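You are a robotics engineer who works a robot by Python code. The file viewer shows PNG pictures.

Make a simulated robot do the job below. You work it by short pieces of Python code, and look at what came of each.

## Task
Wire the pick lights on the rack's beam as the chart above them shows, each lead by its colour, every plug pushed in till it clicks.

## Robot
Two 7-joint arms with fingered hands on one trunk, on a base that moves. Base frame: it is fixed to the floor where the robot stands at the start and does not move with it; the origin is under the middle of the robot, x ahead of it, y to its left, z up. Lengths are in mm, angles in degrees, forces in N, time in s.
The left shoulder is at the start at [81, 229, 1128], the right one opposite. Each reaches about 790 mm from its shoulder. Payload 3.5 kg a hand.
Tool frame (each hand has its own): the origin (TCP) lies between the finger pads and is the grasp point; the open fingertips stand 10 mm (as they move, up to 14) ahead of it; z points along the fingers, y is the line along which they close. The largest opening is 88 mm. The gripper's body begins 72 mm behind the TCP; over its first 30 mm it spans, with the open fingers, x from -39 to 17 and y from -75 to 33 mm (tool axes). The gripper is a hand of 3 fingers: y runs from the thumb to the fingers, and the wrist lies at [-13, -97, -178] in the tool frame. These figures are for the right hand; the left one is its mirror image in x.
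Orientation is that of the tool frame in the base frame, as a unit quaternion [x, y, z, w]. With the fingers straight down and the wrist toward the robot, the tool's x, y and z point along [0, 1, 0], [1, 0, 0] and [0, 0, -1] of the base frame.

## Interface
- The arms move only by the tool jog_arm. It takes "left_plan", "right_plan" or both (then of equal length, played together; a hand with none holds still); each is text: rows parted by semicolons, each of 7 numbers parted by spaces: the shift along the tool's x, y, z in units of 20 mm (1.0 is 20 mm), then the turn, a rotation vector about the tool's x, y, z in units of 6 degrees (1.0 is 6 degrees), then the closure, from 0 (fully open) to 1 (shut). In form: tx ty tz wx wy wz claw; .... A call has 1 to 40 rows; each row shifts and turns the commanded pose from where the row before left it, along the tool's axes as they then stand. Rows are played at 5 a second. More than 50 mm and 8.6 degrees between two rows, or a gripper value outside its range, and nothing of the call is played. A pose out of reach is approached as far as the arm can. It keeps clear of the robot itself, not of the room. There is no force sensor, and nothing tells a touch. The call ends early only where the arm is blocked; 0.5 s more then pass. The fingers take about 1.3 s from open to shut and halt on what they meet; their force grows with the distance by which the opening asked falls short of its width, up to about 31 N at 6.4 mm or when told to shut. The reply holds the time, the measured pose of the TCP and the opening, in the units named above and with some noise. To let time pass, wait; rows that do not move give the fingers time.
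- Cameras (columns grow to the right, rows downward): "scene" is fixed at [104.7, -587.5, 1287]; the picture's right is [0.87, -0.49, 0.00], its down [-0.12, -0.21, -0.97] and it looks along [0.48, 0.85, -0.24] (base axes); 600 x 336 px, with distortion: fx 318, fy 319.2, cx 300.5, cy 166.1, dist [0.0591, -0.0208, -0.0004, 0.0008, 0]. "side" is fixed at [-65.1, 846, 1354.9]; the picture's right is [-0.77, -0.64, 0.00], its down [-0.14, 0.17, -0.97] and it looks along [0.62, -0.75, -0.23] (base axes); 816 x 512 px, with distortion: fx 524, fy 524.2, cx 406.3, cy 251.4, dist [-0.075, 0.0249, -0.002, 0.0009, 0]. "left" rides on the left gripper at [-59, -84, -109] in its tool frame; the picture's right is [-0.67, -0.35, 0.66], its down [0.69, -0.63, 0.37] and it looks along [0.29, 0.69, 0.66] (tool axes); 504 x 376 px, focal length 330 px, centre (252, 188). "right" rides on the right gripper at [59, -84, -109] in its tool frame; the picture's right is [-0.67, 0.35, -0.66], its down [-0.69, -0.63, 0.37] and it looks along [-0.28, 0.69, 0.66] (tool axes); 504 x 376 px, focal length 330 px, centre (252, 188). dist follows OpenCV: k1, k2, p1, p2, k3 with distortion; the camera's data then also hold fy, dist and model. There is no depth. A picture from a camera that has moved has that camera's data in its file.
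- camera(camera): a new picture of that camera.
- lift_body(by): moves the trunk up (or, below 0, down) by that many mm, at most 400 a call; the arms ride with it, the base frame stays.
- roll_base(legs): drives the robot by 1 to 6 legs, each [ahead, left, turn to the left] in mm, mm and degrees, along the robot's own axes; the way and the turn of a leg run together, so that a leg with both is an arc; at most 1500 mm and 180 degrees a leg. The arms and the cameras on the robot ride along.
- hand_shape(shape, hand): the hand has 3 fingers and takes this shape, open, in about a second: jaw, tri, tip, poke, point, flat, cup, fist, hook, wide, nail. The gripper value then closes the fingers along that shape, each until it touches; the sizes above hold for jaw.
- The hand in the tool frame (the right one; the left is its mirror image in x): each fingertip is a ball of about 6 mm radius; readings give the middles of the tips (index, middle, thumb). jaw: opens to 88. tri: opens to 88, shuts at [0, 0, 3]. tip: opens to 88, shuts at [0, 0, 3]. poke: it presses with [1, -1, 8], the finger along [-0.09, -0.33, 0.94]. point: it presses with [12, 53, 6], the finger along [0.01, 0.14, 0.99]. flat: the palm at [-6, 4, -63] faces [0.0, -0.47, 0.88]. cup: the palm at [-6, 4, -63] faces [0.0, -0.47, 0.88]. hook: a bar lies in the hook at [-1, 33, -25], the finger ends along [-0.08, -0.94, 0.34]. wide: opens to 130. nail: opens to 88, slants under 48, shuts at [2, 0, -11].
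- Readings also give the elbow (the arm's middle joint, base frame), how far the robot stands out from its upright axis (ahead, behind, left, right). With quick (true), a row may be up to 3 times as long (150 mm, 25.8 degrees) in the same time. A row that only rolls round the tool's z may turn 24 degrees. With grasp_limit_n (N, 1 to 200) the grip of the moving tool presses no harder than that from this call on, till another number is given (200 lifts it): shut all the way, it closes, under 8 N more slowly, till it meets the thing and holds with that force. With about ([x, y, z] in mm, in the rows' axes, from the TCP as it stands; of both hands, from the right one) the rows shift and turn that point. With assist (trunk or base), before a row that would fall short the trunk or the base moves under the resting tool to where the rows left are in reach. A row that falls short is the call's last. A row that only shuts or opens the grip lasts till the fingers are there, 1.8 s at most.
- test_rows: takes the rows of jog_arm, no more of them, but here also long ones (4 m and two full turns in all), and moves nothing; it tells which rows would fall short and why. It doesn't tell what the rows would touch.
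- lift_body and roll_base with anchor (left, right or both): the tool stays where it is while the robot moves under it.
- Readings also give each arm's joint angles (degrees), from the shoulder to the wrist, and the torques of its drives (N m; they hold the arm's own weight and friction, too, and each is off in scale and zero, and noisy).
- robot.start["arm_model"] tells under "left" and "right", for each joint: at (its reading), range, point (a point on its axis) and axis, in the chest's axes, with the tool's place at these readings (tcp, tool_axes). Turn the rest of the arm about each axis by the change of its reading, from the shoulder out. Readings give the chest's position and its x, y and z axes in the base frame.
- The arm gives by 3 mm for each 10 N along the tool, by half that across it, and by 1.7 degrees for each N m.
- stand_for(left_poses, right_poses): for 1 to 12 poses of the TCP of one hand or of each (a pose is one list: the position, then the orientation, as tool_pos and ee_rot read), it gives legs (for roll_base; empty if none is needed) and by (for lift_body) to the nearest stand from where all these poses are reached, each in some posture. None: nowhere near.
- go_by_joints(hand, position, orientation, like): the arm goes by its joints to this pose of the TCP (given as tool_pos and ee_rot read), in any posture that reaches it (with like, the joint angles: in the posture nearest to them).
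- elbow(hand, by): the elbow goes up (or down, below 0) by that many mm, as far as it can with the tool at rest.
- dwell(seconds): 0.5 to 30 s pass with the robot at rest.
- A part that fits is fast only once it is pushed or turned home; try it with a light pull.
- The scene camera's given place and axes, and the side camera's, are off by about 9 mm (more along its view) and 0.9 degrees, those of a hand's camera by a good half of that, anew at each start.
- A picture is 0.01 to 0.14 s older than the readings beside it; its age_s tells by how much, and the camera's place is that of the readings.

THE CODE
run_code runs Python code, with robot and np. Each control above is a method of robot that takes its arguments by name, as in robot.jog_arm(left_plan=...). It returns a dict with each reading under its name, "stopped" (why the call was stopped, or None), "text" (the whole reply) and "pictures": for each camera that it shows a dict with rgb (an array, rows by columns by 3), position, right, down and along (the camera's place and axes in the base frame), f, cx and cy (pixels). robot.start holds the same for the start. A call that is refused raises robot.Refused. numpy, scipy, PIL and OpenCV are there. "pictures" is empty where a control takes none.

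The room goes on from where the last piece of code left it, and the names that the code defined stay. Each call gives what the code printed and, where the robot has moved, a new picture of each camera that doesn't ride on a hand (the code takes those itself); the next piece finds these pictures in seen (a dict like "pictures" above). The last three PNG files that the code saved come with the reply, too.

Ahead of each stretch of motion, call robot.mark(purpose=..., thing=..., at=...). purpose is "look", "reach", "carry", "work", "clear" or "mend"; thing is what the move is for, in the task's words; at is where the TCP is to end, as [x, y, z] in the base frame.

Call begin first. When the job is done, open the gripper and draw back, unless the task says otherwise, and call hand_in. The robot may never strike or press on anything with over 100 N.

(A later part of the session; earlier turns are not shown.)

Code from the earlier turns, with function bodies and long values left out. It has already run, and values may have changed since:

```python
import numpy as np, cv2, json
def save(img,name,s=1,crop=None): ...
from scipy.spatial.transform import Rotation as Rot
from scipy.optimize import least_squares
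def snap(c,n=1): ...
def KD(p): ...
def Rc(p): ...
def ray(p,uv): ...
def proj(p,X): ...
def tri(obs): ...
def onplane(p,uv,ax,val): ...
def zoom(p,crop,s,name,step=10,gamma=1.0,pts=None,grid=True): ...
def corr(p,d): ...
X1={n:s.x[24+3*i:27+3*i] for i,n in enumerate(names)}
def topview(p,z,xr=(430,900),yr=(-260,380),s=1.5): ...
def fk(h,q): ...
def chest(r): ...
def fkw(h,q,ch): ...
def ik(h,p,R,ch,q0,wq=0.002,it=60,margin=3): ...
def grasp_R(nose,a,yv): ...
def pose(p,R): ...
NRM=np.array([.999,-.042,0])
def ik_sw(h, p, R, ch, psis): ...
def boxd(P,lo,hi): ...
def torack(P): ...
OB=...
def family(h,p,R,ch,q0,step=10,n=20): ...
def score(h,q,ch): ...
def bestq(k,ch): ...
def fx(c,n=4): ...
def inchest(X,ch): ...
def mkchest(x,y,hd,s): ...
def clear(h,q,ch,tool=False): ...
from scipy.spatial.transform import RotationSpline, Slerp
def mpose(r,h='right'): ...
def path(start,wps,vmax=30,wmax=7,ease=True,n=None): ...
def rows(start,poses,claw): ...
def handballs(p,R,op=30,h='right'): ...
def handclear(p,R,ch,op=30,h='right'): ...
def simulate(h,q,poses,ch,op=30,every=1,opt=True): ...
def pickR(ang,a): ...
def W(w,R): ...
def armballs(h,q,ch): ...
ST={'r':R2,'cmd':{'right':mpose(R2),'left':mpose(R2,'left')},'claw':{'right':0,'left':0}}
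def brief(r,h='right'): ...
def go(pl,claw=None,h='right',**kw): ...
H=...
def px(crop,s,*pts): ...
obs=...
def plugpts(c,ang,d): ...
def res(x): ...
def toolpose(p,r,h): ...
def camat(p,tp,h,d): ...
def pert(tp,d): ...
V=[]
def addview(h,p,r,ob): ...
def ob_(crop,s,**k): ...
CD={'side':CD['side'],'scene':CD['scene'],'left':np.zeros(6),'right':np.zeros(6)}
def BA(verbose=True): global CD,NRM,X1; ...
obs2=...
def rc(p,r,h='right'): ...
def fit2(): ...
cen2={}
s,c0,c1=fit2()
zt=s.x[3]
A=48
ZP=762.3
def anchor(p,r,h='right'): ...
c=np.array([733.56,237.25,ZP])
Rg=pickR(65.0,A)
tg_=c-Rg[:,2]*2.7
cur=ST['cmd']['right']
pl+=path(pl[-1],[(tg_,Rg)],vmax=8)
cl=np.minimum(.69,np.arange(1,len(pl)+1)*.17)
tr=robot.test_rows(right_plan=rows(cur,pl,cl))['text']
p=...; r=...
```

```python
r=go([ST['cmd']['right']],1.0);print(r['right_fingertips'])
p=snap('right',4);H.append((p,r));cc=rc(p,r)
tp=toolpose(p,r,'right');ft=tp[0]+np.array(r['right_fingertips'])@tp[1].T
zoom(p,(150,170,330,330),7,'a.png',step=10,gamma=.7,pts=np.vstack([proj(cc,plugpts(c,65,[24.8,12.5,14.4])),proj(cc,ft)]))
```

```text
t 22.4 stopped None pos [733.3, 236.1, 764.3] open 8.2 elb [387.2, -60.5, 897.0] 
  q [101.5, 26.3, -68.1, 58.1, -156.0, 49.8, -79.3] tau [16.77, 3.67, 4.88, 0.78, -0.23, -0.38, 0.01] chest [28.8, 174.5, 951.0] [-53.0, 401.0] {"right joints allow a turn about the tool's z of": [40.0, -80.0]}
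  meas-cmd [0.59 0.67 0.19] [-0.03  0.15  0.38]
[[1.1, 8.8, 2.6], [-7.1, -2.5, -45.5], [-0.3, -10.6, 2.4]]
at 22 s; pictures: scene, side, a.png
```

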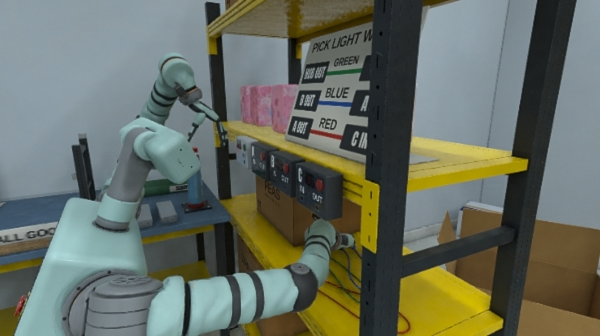

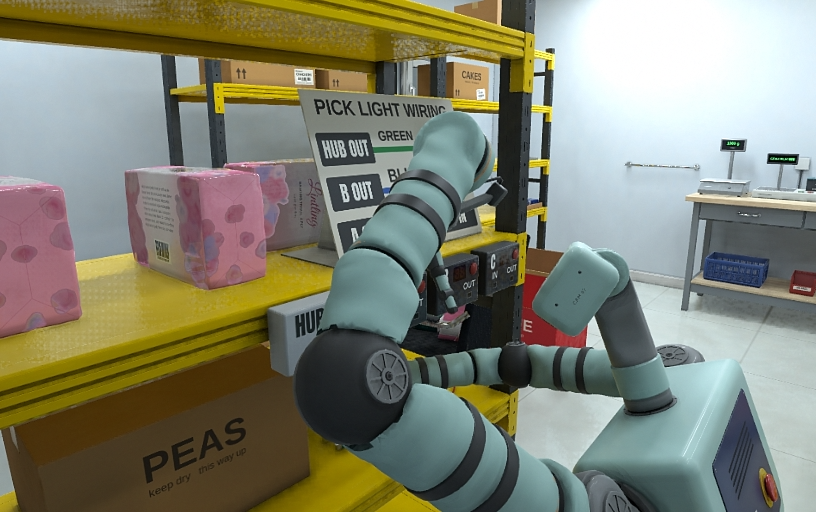

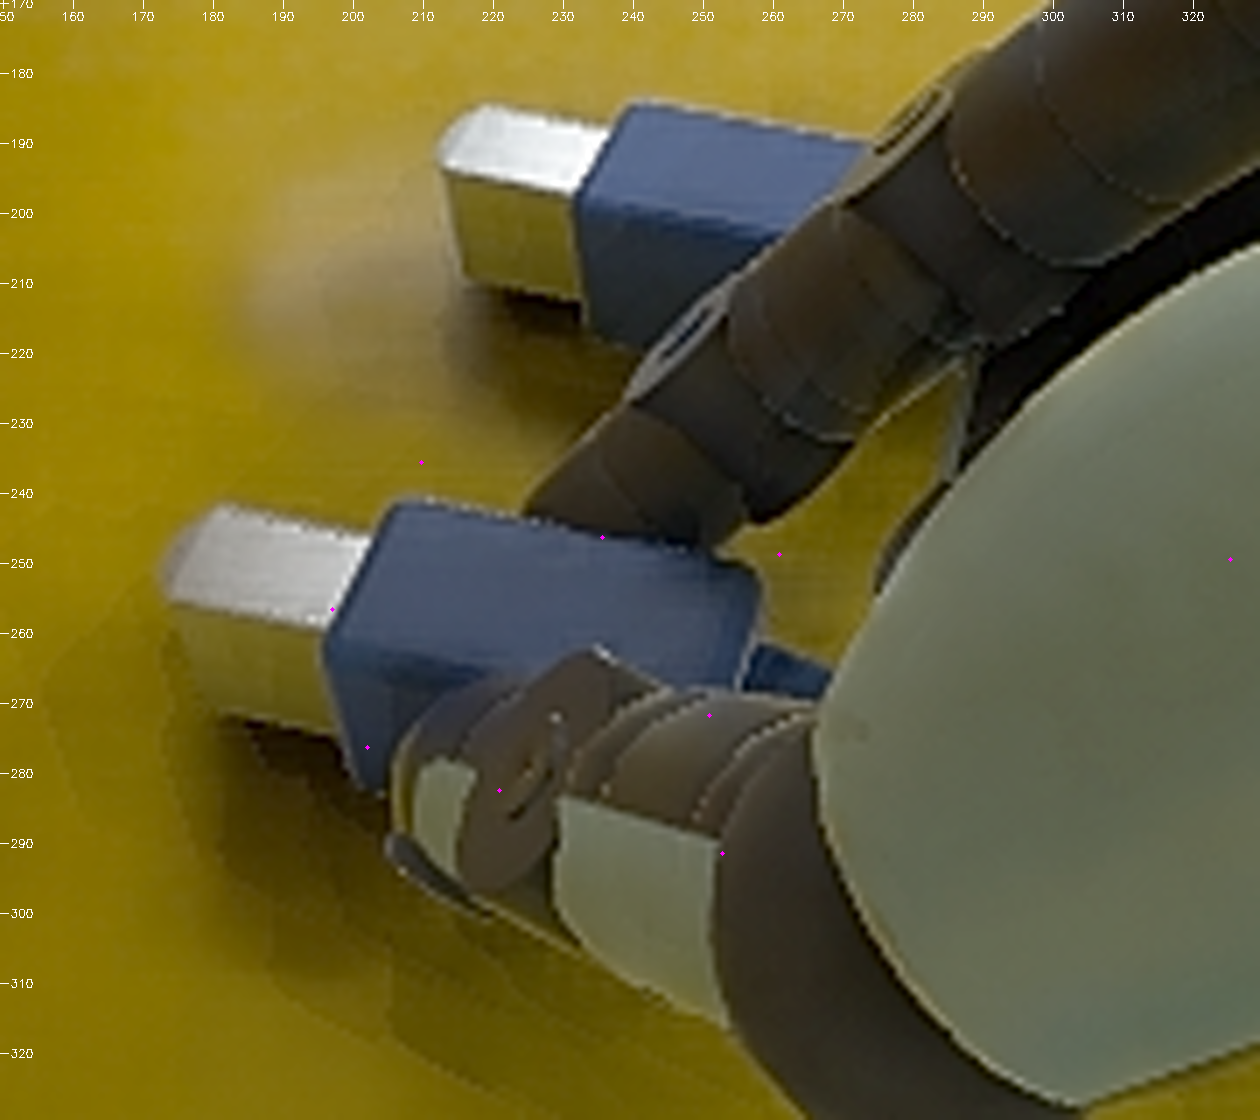

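```python
def insR(a): return grasp_R(NRM,a,[0,0,-1])
cur=ST['cmd']['right']
pl1=path(cur,[(cur[0]+[-8,-4,35],cur[1]),(np.array([620,215,835.]),pickR(68,48)),(np.array([470,200,845.]),pickR(72,48))],vmax=24)
q=simulate('right',ST['r']['right_joint angles'],pl1,chest(ST['r']),every=3)
print(robot.test_rows(right_plan=rows(cur,pl1,1))['text'])
for s_,dz in [(.5,62),(.3,88)]:
    st=(pl1[-1][0]+[0,0,dz*1.15],pl1[-1][1]);ch=mkchest(-72,174,0,s_)
    Ri=insR(48);mid=Slerp([0,1],Rot.from_matrix([st[1],Ri]))(.45).as_matrix()
    pl2=path(st,[(np.array([400,235,975.]),mid),(X1['AI']-NRM*55,Ri),(X1['AI']-NRM*15,Ri)],vmax=24)
    print(s_);simulate('right',q,pl2,ch,every=2)
```

```text
1 [731. 234. 777.] q [ 105.   28.  -73.   59. -153.   49.  -76.] e 0 elb [390. -63. 912.] post 66 | lower 7
4 [684. 224. 822.] q [ 114.   40.  -84.   79. -151.   54.  -64.] e 0 elb [ 388. -108.  971.] units 29 | lower 52
7 [615. 214. 836.] q [ 115.   48.  -85.  100. -158.   63.  -58.] e 0 elb [ 377. -147.  991.] post 22 | lower 65
10 [544. 206. 842.] q [ 129.   53. -100.  117. -161.   64.  -40.] e 0 elb [ 359. -157. 1054.] units 11 | units 63
13 [478. 201. 845.] q [ 143.   53. -113.  130. -164.   66.  -25.] e 2 elb [ 336. -144. 1111.] units 35 | units 75
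14 [470. 200. 845.] q [ 144.   53. -113.  132. -164.   67.  -24.] e 3 elb [ 334. -143. 1115.] units 37 | lower 75
right hand would fall short: row 13 (row 13: joint 5 at its end (1 is at the shoulder); short by 3.0 mm and 0.0 degrees; another posture of the arm reaches the last pose; with assist the robot looks for a place from which the rows are in reach)
right fingertips at the last pose, as now bent (base frame): [[480.0, 199.0, 845.0], [456.0, 162.0, 870.0], [460.0, 203.0, 845.0]]
0.5
1 [463. 203. 920.] q [ 131.   52. -108.  127. -164.   64.  -25.] e 0 elb [ 310. -151. 1172.] units 60 | units 39
3 [437. 212. 936.] q [ 138.   50. -111.  130. -160.   65.   -6.] e 0 elb [ 299. -134. 1201.] units 81 | units 45
5 [416. 222. 952.] q [ 145.   47. -113.  133. -155.   63.   12.] e 0 elb [ 284. -116. 1228.] units 100 | units 51
7 [403. 232. 969.] q [ 152.   45. -115.  134. -150.   59.   30.] e 0 elb [ 266. -100. 1252.] head 83 | units 59
9 [396. 243. 989.] q [ 158.   43. -116.  133. -144.   53.   47.] e 0 elb [ 245.  -85. 1274.] head 61 | units 62
11 [ 391.  256. 1016.] q [ 154.   45. -106.  131. -136.   58.   49.] e 0 elb [ 256.  -98. 1263.] head 56 | units 50
13 [ 388.  269. 1042.] q [ 153.   45. -100.  128. -130.   60.   57.] e 0 elb [ 257.  -97. 1262.] head 47 | units 41
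15 [ 386.  278. 1060.] q [ 151.   45.  -94.  125. -127.   62.   66.] e 0 elb [ 261.  -95. 1258.] head 40 | units 41
17 [ 398.  280. 1065.] q [ 141.   45.  -84.  123. -132.   71.   67.] e 0 elb [ 293. -102. 1220.] head 52 | units 30
19 [ 425.  279. 1065.] q [ 131.   44.  -77.  119. -136.   76.   57.] e 0 elb [ 316. -109. 1181.] units 62 | units 3
0.3
1 [463. 203. 947.] q [ 128.   51. -109.  124. -164.   62.  -24.] e 0 elb [ 299. -149. 1200.] units 59 | units 21
3 [437. 212. 952.] q [ 134.   48. -112.  128. -162.   63.   -5.] e 0 elb [ 292. -130. 1222.] units 85 | units 29
5 [416. 222. 961.] q [ 139.   45. -114.  131. -160.   63.   14.] e 0 elb [ 283. -110. 1244.] units 102 | units 44
7 [403. 232. 971.] q [ 141.   44. -112.  132. -157.   63.   28.] e 0 elb [ 280. -102. 1251.] units 113 | units 58
9 [396. 243. 986.] q [ 146.   41. -114.  132. -152.   59.   46.] e 0 elb [ 266.  -85. 1272.] head 96 | units 64
11 [ 391.  256. 1011.] q [ 153.   40. -114.  130. -145.   52.   62.] e 0 elb [ 244.  -70. 1296.] head 74 | units 51
13 [ 388.  269. 1039.] q [ 152.   41. -108.  128. -137.   53.   68.] e 0 elb [ 242.  -76. 1297.] head 65 | units 42
15 [ 386.  278. 1060.] q [ 151.   42. -102.  126. -133.   55.   76.] e 0 elb [ 246.  -79. 1294.] head 61 | units 41
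17 [ 398.  280. 1065.] q [ 148.   42. -100.  123. -133.   55.   82.] e 0 elb [ 256.  -84. 1283.] head 71 | units 30
19 [ 425.  279. 1065.] q [ 142.   43.  -97.  119. -132.   56.   75.] e 0 elb [ 273.  -94. 1261.] head 96 | units 3
at 22 s; pictures: scene, side
```

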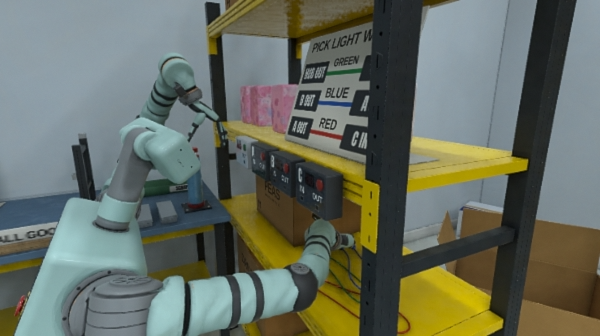

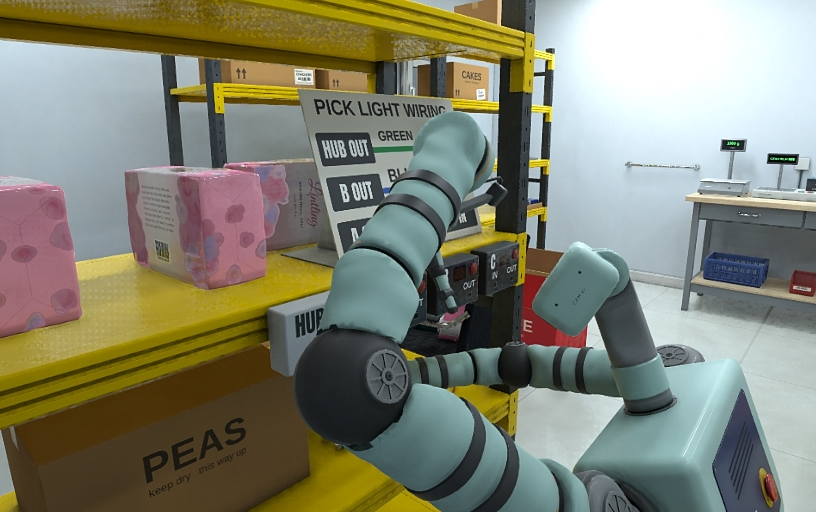

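```python
pl1=path(cur,[(cur[0]+[-8,-4,35],cur[1]),(np.array([620,215,830.]),pickR(76,46)),(np.array([470,200,845.]),pickR(88,44))],vmax=24)
q=simulate('right',ST['r']['right_joint angles'],pl1,chest(ST['r']),every=3)
tr=robot.test_rows(right_plan=rows(cur,pl1,1))['text'];print(tr)
if tr.startswith('every row'):
    robot.mark(purpose='carry',thing='blue lead plug to A IN',at=list(map(float,X1['AI']-NRM*15)))
    r=go(pl1,1);print(r['right_fingertips'])
    p=snap('right',4);H.append((p,r))
    zoom(p,(0,0,504,376),2.5,'a.png',step=50,gamma=.8);zoom(p,(150,200,290,320),7,'b.png',gamma=.7)
```

```text
1 [731. 234. 777.] q [ 105.   28.  -73.   59. -153.   49.  -76.] e 0 elb [390. -63. 912.] post 66 | lower 7
4 [683. 223. 819.] q [ 113.   40.  -84.   79. -147.   50.  -69.] e 0 elb [ 388. -112.  969.] post 30 | lower 49
7 [614. 214. 831.] q [ 114.   50.  -84.   98. -149.   54.  -67.] e 0 elb [ 374. -157.  987.] post 23 | lower 61
10 [544. 206. 841.] q [ 115.   57.  -84.  114. -151.   57.  -66.] e 0 elb [ 359. -189. 1001.] units 27 | units 63
13 [478. 201. 845.] q [ 120.   62.  -88.  127. -153.   57.  -60.] e 0 elb [ 344. -206. 1027.] units 35 | units 68
14 [470. 200. 845.] q [ 116.   62.  -83.  129. -153.   61.  -64.] e 0 elb [ 344. -211. 1012.] units 42 | units 72
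every row is in reach
right fingertips at the last pose, as now bent (base frame): [[479.0, 201.0, 845.0], [466.0, 162.0, 873.0], [459.0, 200.0, 845.0]]
t 26.3 stopped None pos [469.8, 198.2, 846.4] open 8.1 elb [346.6, -221.7, 962.8] 
  q [102.8, 59.6, -67.2, 128.7, -154.0, 70.6, -77.2] tau [11.27, 2.72, 5.6, -0.29, -0.38, -0.32, 0.04] chest [28.3, 174.0, 951.1] [-53.0, 401.0] {"right joints allow a turn about the tool's z of": [320.0, -220.0]}
  meas-cmd [-0.2 -1.8  1.4] [0.03 0.1  0.03]
[[1.1, 8.8, 2.6], [-7.5, -2.3, -48.9], [-0.3, -10.6, 2.4]]
at 26 s; pictures: scene, side, a.png, b.png
```

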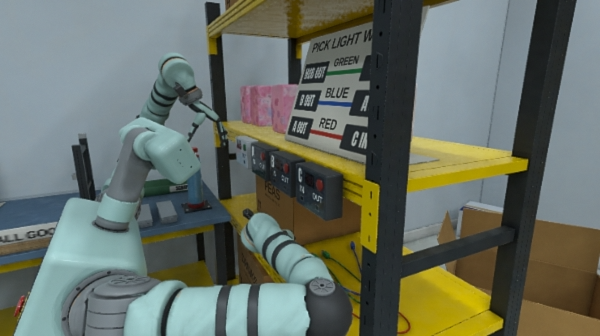

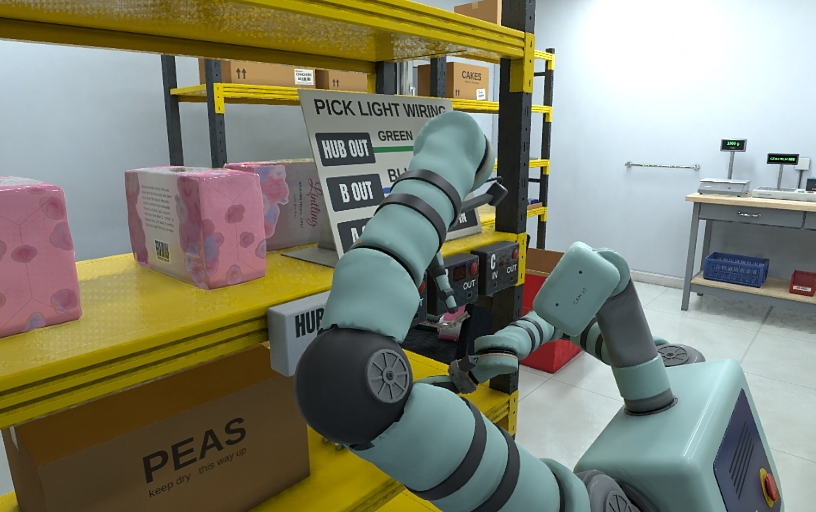

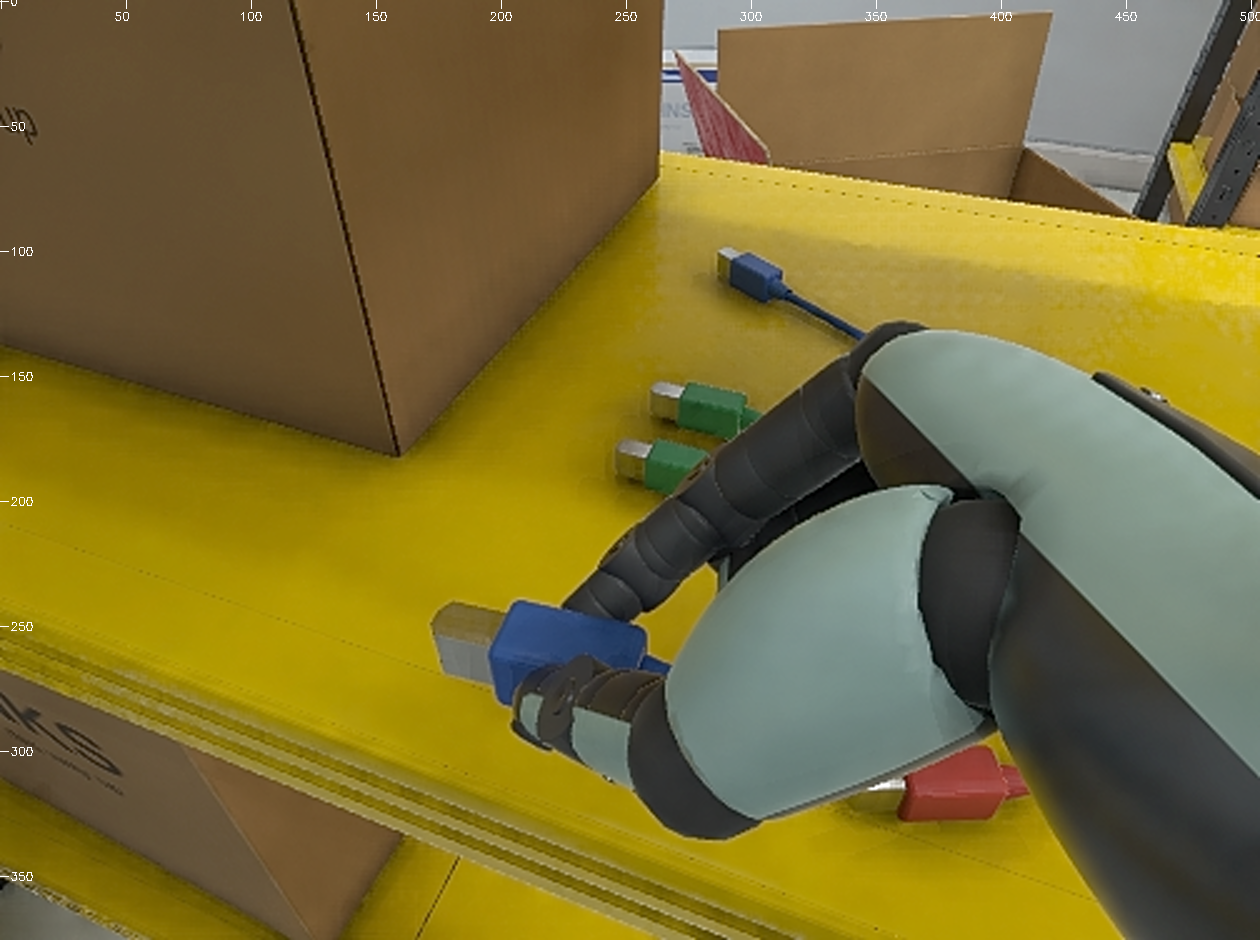

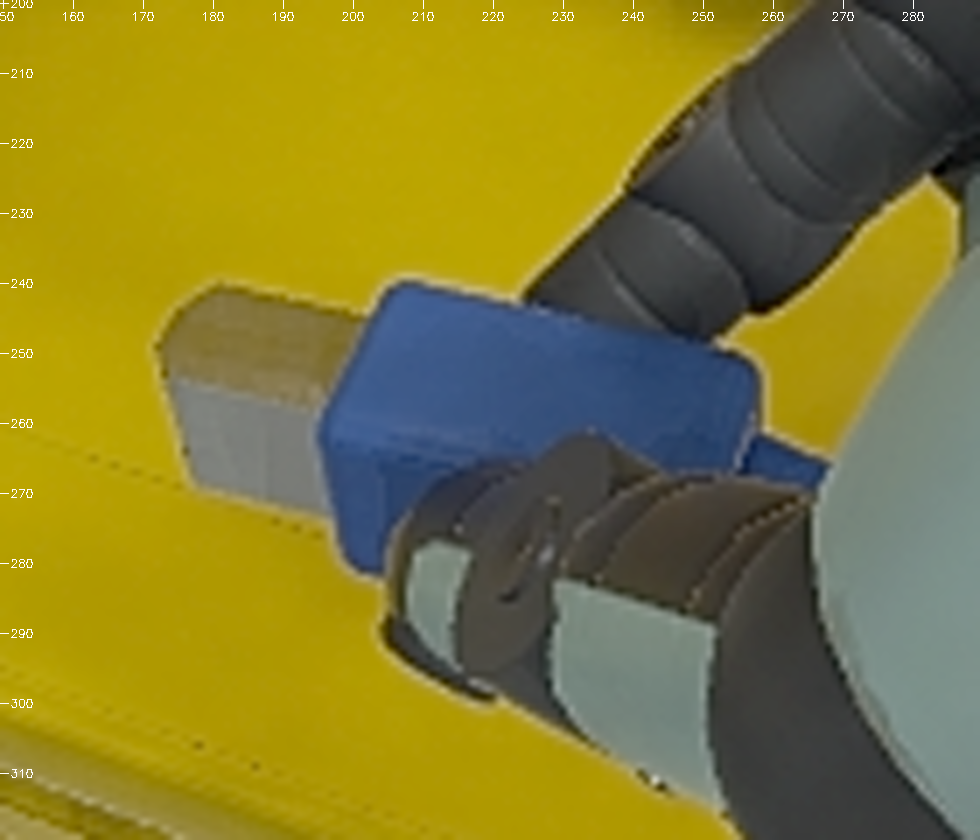

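```python
from scipy.ndimage import map_coordinates
DIM=np.array([24.6,12.3,14.3,7.8,11.8,12.0,13.3,1.0])  # L,T,H, nose t, nose h, straight len, full len, chamfer
def segs(D,held=False,st=-1,sv=1):
    L,T,Hh,a,b,l1,l2,c=D;L/=2;T/=2;Hh/=2;a/=2;b/=2
    S=[((L-2,T,Hh),(-L+3,T,Hh)),((L,T-2,Hh),(L,-T+1.5,Hh)),((L,-T,Hh-2),(L,-T,-Hh+2)),((-L,T-2,Hh),(-L,0 if held else -T+2,Hh)),
       ((L+2,a,b),(L+l1-1.5,a,b)),((L+1.5,-a,b),(L+l1-1.5,-a,b)),((L+1.5,-a,-b),(L+l1-1.5,-a,-b)),((L+l1,-a,b-1.5),(L+l1,-a,-b+1.5)),((L+l2,a-c-.7,b-c),(L+l2,-a+c+.7,b-c))]
    if not held:S.append(((L-2,-T,-Hh),(-L+8,-T,-Hh)))
    return np.array(S)*[1,-st,sv]
def edgepts(cam,c,R,D,held,n=8,**k):
    S=segs(D,held,**k);t=np.linspace(0,1,n)[None,:,None];Pp=S[:,:1]*(1-t)+S[:,1:]*t
    return proj(cam,Pp.reshape(-1,3)@R.T+c).reshape(len(S),n,2)
def findedges(img,U,w):
    d=U[:,-1]-U[:,0];d/=np.linalg.norm(d,axis=1)[:,None];N=np.stack([-d[:,1],d[:,0]],1)[:,None,:].repeat(U.shape[1],1);Tn=d[:,None,:]
    o=np.arange(-w-.5,w+.51,.125);im=np.sqrt(img.astype(float))
    prof=0
    for tt in (-.7,0,.7):
        Q=U[:,:,None,:]+N[:,:,None,:]*o[None,None,:,None]+Tn[:,:,None,:]*tt
        prof=prof+np.stack([map_coordinates(im[...,k],[Q[...,1],Q[...,0]],order=1) for k in range(3)],-1)
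    g=np.linalg.norm(prof[:,:,8:]-prof[:,:,:-8],axis=-1)/3;oo=o[4:-4]
    g=g*np.exp(-(oo/(1.6*w))**2);wt=np.maximum(g-.7*g.max(-1,keepdims=True),0);k=g.argmax(-1)
    wt=wt*(abs(oo[None,None]-oo[k][...,None])<1);off=(wt*oo).sum(-1)/(wt.sum(-1)+1e-9)
    return U+N*off[...,None],N,np.minimum(1,g.max(-1)/1.2)
def plugR(ang): n=np.array([np.cos(np.radians(ang)),np.sin(np.radians(ang)),0]);y=np.cross(n,[0,0,1]);return np.array([n,y,[0,0,1]]).T
# note: columns n,t,v (left-handed on purpose, symmetric part)
views=[(rc(*H[1]),[733.56,237.25,65]),(rc(*H[1]),[769.29,221.1,65.2]),(rc(*H[3]),[733.56,237.25,65]),(rc(*H[0]),[614.4,216.7,87.5]),(rc(*H[0]),[654.4,215.5,88])]
x=np.r_[DIM[:7],np.concatenate([v[1] for v in views])]
def model(x,i): return edgepts(views[i][0],np.r_[x[7+3*i:9+3*i],ZP],plugR(x[9+3*i]),np.r_[x[:7],1.0],False)
for w in (2.5,1.5,1.2):
    E=[findedges(views[i][0]['rgb'],model(x,i),w) for i in range(len(views))]
    s=least_squares(lambda x:np.concatenate([(((model(x,i)-E[i][0])*E[i][1]).sum(-1)*E[i][2]).ravel() for i in range(len(views))]),x,loss='soft_l1',f_scale=.3);x=s.x
print(x[:7],x[7:].reshape(-1,3),np.std(s.fun));DIM[:7]=x[:7]
zoom(views[2][0],(165,225,275,300),11,'a.png',gamma=.7,pts=model(x,2).reshape(-1,2))
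```

```text
[25.47 12.93 14.87  7.62 11.66 11.75 13.85] [[733.44 236.88  65.87]
 [769.3  220.66  65.79]
 [733.13 237.17  65.88]
 [614.35 216.73  87.55]
 [653.8  215.14  87.65]] 0.27890893015306645
at 26 s; pictures: a.png
```

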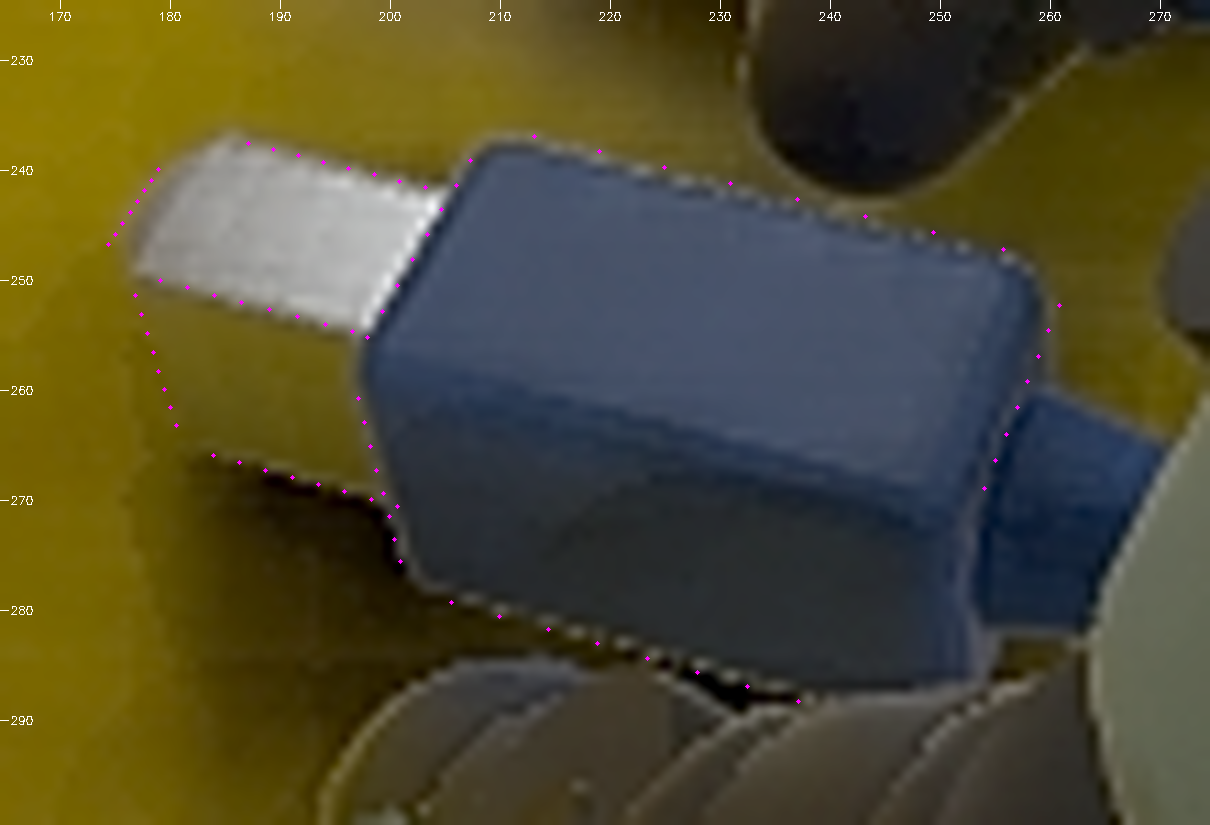

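```python
def findedges(img,U,w):
    d=U[:,-1]-U[:,0];d/=np.linalg.norm(d,axis=1)[:,None];N=np.stack([-d[:,1],d[:,0]],1)[:,None,:].repeat(U.shape[1],1);Tn=d[:,None,:]
    o=np.arange(-w-.5,w+.51,.125);im=cv2.cvtColor(np.ascontiguousarray(img),cv2.COLOR_RGB2YCrCb).astype(float)*[1,.7,.7]/12
    prof=0
    for tt in (-.7,0,.7):
        Q=U[:,:,None,:]+N[:,:,None,:]*o[None,None,:,None]+Tn[:,:,None,:]*tt
        prof=prof+np.stack([map_coordinates(im[...,k],[Q[...,1],Q[...,0]],order=1) for k in range(3)],-1)
    g=np.linalg.norm(prof[:,:,8:]-prof[:,:,:-8],axis=-1)/3;oo=o[4:-4]
    g=g*np.exp(-(oo/(1.6*w))**2);wt=np.maximum(g-.7*g.max(-1,keepdims=True),0);k=g.argmax(-1)
    wt=wt*(abs(oo[None,None]-oo[k][...,None])<1);off=(wt*oo).sum(-1)/(wt.sum(-1)+1e-9)
    return U+N*off[...,None],N,np.minimum(1,g.max(-1)/1.5)
x[:7]=[24.6,12.3,14.3,7.6,11.7,11.7,13]
for w in (1.5,1.2,1.0):
    E=[findedges(views[i][0]['rgb'],model(x,i),w) for i in range(len(views))]
    s=least_squares(lambda x:np.concatenate([(((model(x,i)-E[i][0])*E[i][1]).sum(-1)*E[i][2]).ravel() for i in range(len(views))]),x,loss='soft_l1',f_scale=.3);x=s.x
print(x[:7],x[7:].reshape(-1,3),np.std(s.fun));DIM[:7]=x[:7]
def fitplug(cam,c0,R0,sig,held,ws=(4,2.5,1.5,1.2),D=None,mask=None,**k):
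    # sig: prior sigmas of shift (plug axes) and turn (deg, plug axes)
    D=DIM if D is None else D
    def cr(x): return c0+R0@x[:3],R0@Rot.from_rotvec(np.radians(x[3:])).as_matrix()
    x=np.zeros(6)
    for w in ws:
        E=findedges(cam['rgb'],edgepts(cam,*cr(x),D,held,**k),w);M=1 if mask is None else np.array(mask)[:,None]
        s=least_squares(lambda x:np.r_[(((edgepts(cam,*cr(x),D,held,**k)-E[0])*E[1]).sum(-1)*E[2]*M).ravel()/.6,x/sig],x,loss='soft_l1',f_scale=.7);x=s.x
    return (*cr(x),x,np.std(s.fun[:-6])*.6)
def handcam(p,h='right'): return camat(p,(np.zeros(3),np.eye(3)),h,CD[h])
def describe(c,R): 
    n=R[:,0];print('  in hand c',c,'lean a',np.degrees(np.arctan2(n[2],n[0])).round(2),'yaw(n.y)',np.degrees(np.arcsin(n[1])).round(2),'roll(v.y)',np.degrees(np.arcsin(R[1,2])).round(2),'tip',c+n*(DIM[0]/2+DIM[6]))
tp=toolpose(*H[4],'right');cam=rc(*H[4])
c4,R4,xx,e=fitplug(cam,np.array([732.2,237.7,ZP]),plugR(69),[2,2,.1,1.5,.7,5],True);print(xx,e)
ch_,Rh_=tp[1].T@(c4-tp[0]),tp[1].T@R4;describe(ch_,Rh_)
cam=handcam(H[5][0]);c5,R5,xx,e=fitplug(cam,ch_,Rh_,[1,.3,1,4,4,4],True);print(xx,e);describe(c5,R5)
zoom(cam,(165,225,275,300),11,'a.png',gamma=.7,pts=edgepts(cam,c5,R5,DIM,True).reshape(-1,2))
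```

```text
[25.44 12.37 14.98  7.3  11.86 11.8  12.21] [[733.35 236.96  65.67]
 [769.22 220.77  65.69]
 [733.01 237.25  65.9 ]
 [614.39 216.74  88.36]
 [653.82 215.14  88.13]] 0.20350032593110598
[-0.11 -0.66 -0.03  0.07  0.18 -0.63] 0.2724995049450569
  in hand c [-0.66 -1.98  2.34] lean a 48.08 yaw(n.y) -4.26 roll(v.y) -0.24 tip [15.95 -3.83 20.84]
[ 0.18 -0.1   0.51  0.13 -3.07 -0.03] 0.34021316250163347
  in hand c [-0.16 -2.09  2.14] lean a 45.0 yaw(n.y) -4.3 roll(v.y) -0.15 tip [17.42 -3.96 19.71]
at 26 s; pictures: a.png
```

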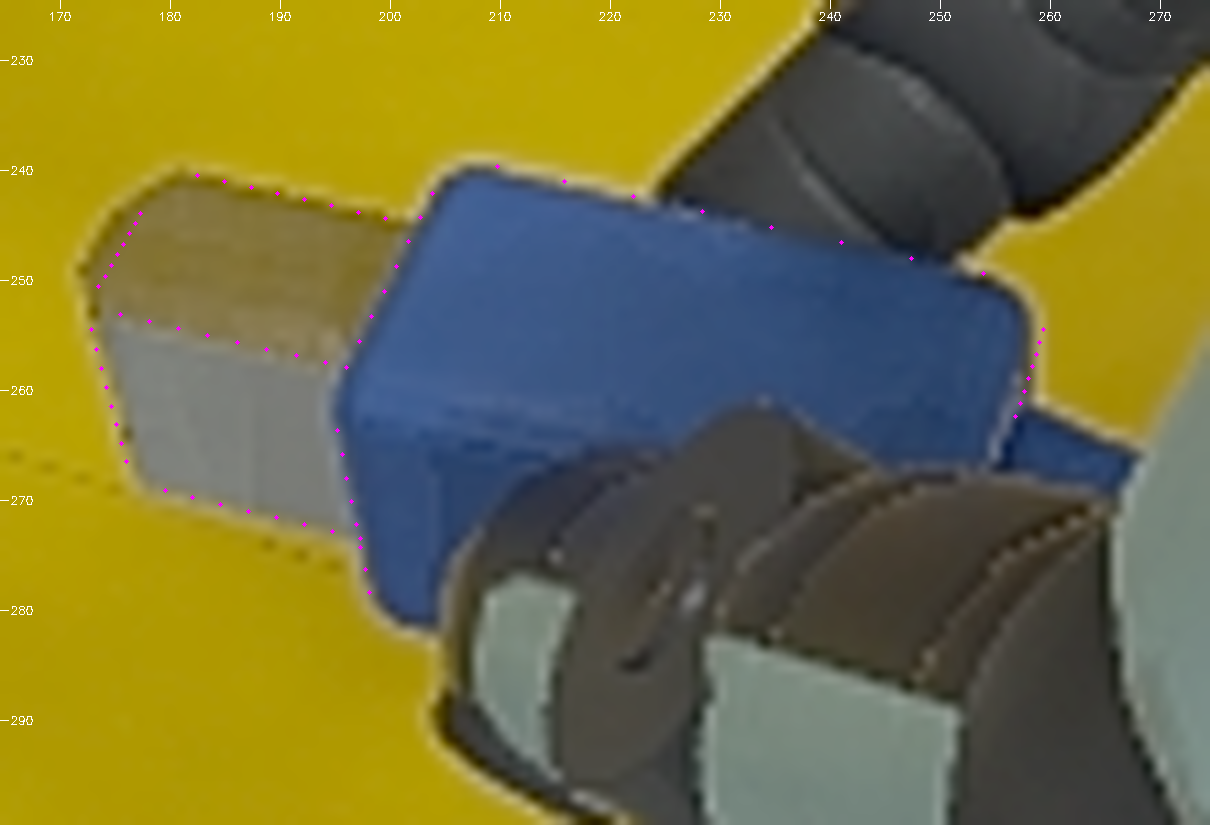

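```python
DIM[6]=13.2;DIM[7]=1.1
r=robot.lift_body(by=70);ST['r']=r;print(r['text'])
p=snap('right',3);H.append((p,r));anchor(p,r)
cam=handcam(p);c5,R5,xx,e=fitplug(cam,c5,R5,[1,.3,1,4,4,4],True);print(xx,e);describe(c5,R5)
pL=snap('left',3)
save(np.hstack([pL['rgb'],p['rgb']]),'a.png',1.5)
def tool_for(sock,gap,c,R,lat=(0,0)):
    # tool pose that puts the nose tip 'gap' mm before the socket's mouth
    Rw=np.array([NRM,[0,0,-1],np.cross([0,0,-1],NRM)]).T   # n, t (down), v
    if np.linalg.det(Rw)*np.linalg.det(R)<0: Rw[:,2]*=-1
    Rt=Rw@R.T;tip=c+R[:,0]*(DIM[0]/2+DIM[6])
    LEFT=np.cross([0,0,1],NRM)
    return X1[sock]-NRM*gap+LEFT*lat[0]+np.array([0,0,lat[1]])-Rt@tip,Rt
cur=ST['cmd']['right'];pre=tool_for('AI',25,c5,R5);print(pre)
mid=Slerp([0,1],Rot.from_matrix([cur[1],pre[1]]))(.45).as_matrix()
pl2=path(cur,[(np.array([400,232,975.]),mid),pre],vmax=20,wmax=7)
q=simulate('right',r['right_joint angles'],pl2+[tool_for('AI',-13,c5,R5)],chest(r),every=2)
print(robot.test_rows(right_plan=rows(cur,pl2+[tool_for('AI',-16,c5,R5)],1))['text'])
```

```text
time: 27.8
left_tool_pos: [325.4, 350.7, 1210.3]
left_ee_rot: [0.704, 0.703, -0.076, -0.07]
left_opening: 87.6
left_shape: jaw
left_fingertips: [[-4.7, 50.1, 2.8], [8.7, 49.3, 2.2], [0.0, -50.4, 1.1]]
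left_joint angles: [157.4, 78.1, -81.8, 102.7, -110.9, 133.7, -167.2]
left_joint torques: [7.52, -2.62, 3.42, -3.83, -0.25, -0.16, -0.05]
left_elbow: [165.8, 592.1, 1260.5]
right_tool_pos: [471.1, 198.9, 914.5]
right_ee_rot: [0.666, 0.644, 0.267, -0.264]
right_opening: 8.1
right_shape: tip
right_fingertips: [[1.1, 8.8, 2.6], [-7.5, -2.3, -48.9], [-0.3, -10.6, 2.4]]
right_joint angles: [90.1, 54.4, -65.3, 119.9, -152.7, 65.0, -83.0]
right_joint torques: [12.67, 4.04, 6.32, 0.49, -0.23, -0.32, 0.03]
right_elbow: [312.9, -215.4, 1026.1]
trunk travel left (down, up): [-123.0, 331.0]
robot x, y, heading: [-72.2, 174.1, -0.1]
stands out: [575.0, 248.0, 485.0, 445.0]
chest position: [-10.2, 172.6, 1036.0]
chest axes: [[0.958, -0.0017, -0.2869], [0.0016, 1.0, -0.0004], [0.2869, -0.0001, 0.958]]
[ 0.19 -0.    0.1  -0.89 -0.66  0.4 ] 0.2719558948758628
  in hand c [ 0.05 -2.11  2.2 ] lean a 44.34 yaw(n.y) -3.9 roll(v.y) 0.79 tip [18.54 -3.87 20.27]
(array([ 387.53,  279.18, 1063.23]), array([[ 0.68, -0.07,  0.73],
       [-0.73, -0.01,  0.69],
       [-0.04, -1.  , -0.06]]))
1 [464. 201. 919.] q [  93.   55.  -69.  121. -152.   64.  -76.] e 0 elb [ 313. -212. 1038.] units 22 | units 19
3 [441. 209. 933.] q [ 100.   56.  -74.  126. -153.   66.  -55.] e 0 elb [ 314. -209. 1066.] units 48 | units 36
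5 [420. 217. 948.] q [ 107.   56.  -79.  130. -153.   68.  -35.] e 0 elb [ 315. -199. 1096.] units 64 | units 39
7 [406. 226. 964.] q [ 110.   55.  -79.  132. -152.   72.  -19.] e 0 elb [ 317. -189. 1110.] units 65 | units 45
9 [399. 235. 980.] q [ 106.   51.  -70.  133. -152.   81.  -12.] e 0 elb [ 326. -178. 1088.] units 57 | units 50
11 [395. 244. 997.] q [ 106.   48.  -66.  132. -151.   86.   -1.] e 0 elb [ 332. -163. 1085.] units 45 | units 49
13 [ 391.  253. 1015.] q [ 109.   46.  -65.  131. -148.   88.   13.] e 0 elb [ 335. -148. 1101.] units 37 | units 49
15 [ 389.  263. 1033.] q [ 113.   44.  -65.  128. -145.   88.   27.] e 0 elb [ 336. -132. 1117.] units 34 | units 46
17 [ 388.  273. 1052.] q [ 120.   43.  -67.  125. -139.   84.   44.] e 0 elb [ 329. -119. 1150.] units 41 | units 42
19 [ 388.  279. 1063.] q [ 124.   43.  -69.  123. -135.   82.   53.] e 0 elb [ 324. -112. 1167.] units 50 | units 42
20 [ 425.  278. 1063.] q [ 125.   45.  -73.  118. -131.   73.   50.] e 0 elb [ 320. -120. 1172.] units 55 | units 5
every row is in reach
right fingertips at the last pose, as now bent (base frame): [[429.0, 279.0, 1055.0], [387.0, 249.0, 1069.0], [429.0, 279.0, 1075.0]]
at 28 s; pictures: scene, side, a.png
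```

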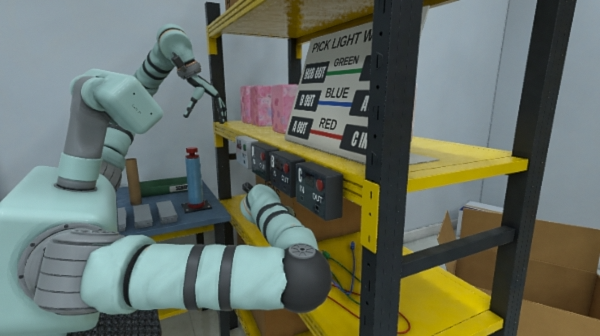

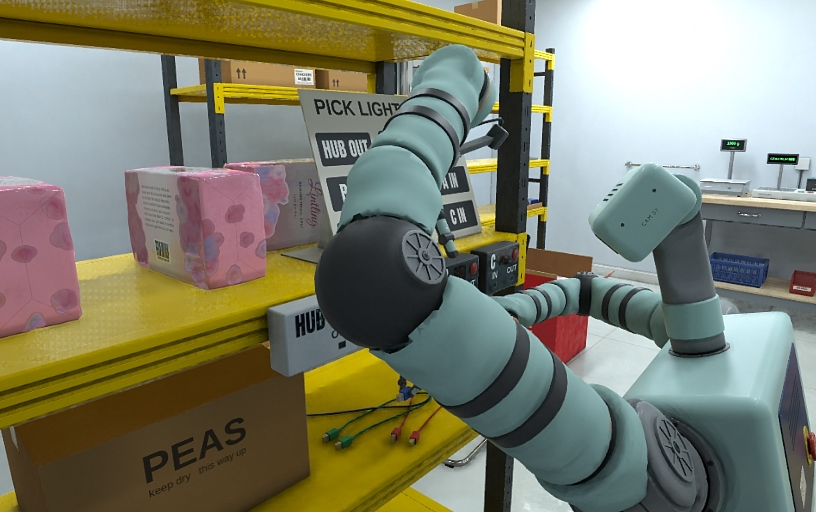

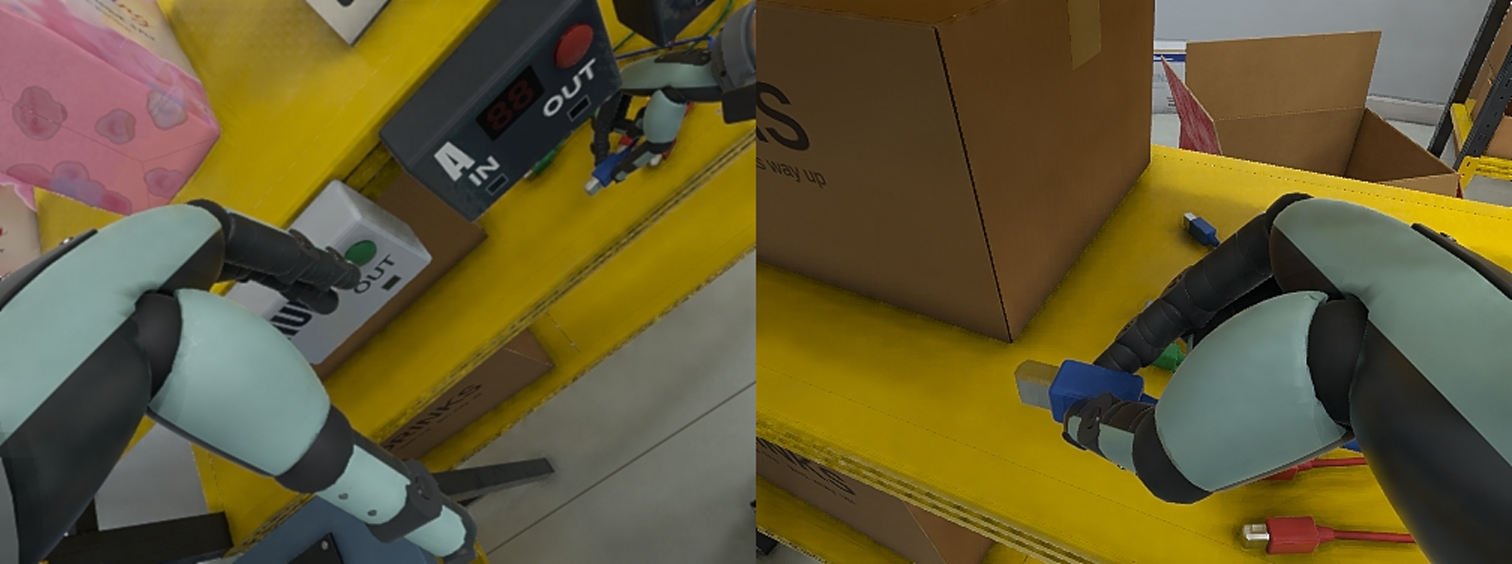

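```python
r=go(pl2,1);print(r['right_fingertips'])
def look(n=4,left=True):
    r=ST['r'];p=snap('right',n);pL=snap('left',n) if left else None;H.append((p,r,pL));return p,pL
p,pL=look()
save(np.hstack([pL['rgb'],p['rgb']]),'a.png',1.5)
cam=handcam(p);c5,R5,xx,e=fitplug(cam,c5,R5,[1,.3,1,4,4,4],True);print(xx,e);describe(c5,R5)
def sockpts(X,w=14.8,h=10.2):
    LEFT=np.cross([0,0,1],NRM);return np.array([X+LEFT*a*w/2+np.array([0,0,b*h/2]) for a,b in [(1,1),(-1,1),(-1,-1),(1,-1)]])
zoom(cam,(100,200,280,320),7,'b.png',gamma=.6,pts=np.vstack([edgepts(cam,c5,R5,DIM,True).reshape(-1,2),proj(rc(p,r),sockpts(X1['AI']))]))
cl_=rc(pL,r,'left');tp=toolpose(p,r,'right')
zoom(pL,(300,90,410,200),10,'c.png',gamma=.6,pts=np.vstack([edgepts(cl_,tp[0]+tp[1]@c5,tp[1]@R5,DIM,True).reshape(-1,2),proj(cl_,sockpts(X1['AI']))]))
```

```text
t 32.2 stopped None pos [386.1, 281.4, 1064.9] open 8.2 elb [344.3, -93.1, 1101.3] 
  q [111.1, 35.1, -53.7, 123.1, -148.7, 101.7, 38.5] tau [11.45, 2.53, 5.35, -1.63, -0.35, -0.41, -0.06] chest [-10.6, 173.4, 1035.7] [-123.0, 331.0] {"right joints allow a turn about the tool's z of": [130.0, -80.0]}
  meas-cmd [-1.43  2.22  1.67] [-0.28 -0.1  -0.21]
[[1.1, 8.8, 2.6], [-7.5, -2.3, -48.9], [1.6, -10.8, 2.3]]
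[ 0.5  -0.02  0.26  0.95  0.65  0.88] 0.344590040026151
  in hand c [ 0.59 -2.16  2.36] lean a 45.0 yaw(n.y) -3.02 roll(v.y) -0.2 tip [18.89 -3.53 20.66]
at 37 s; pictures: scene, side, a.png, b.png, c.png
```

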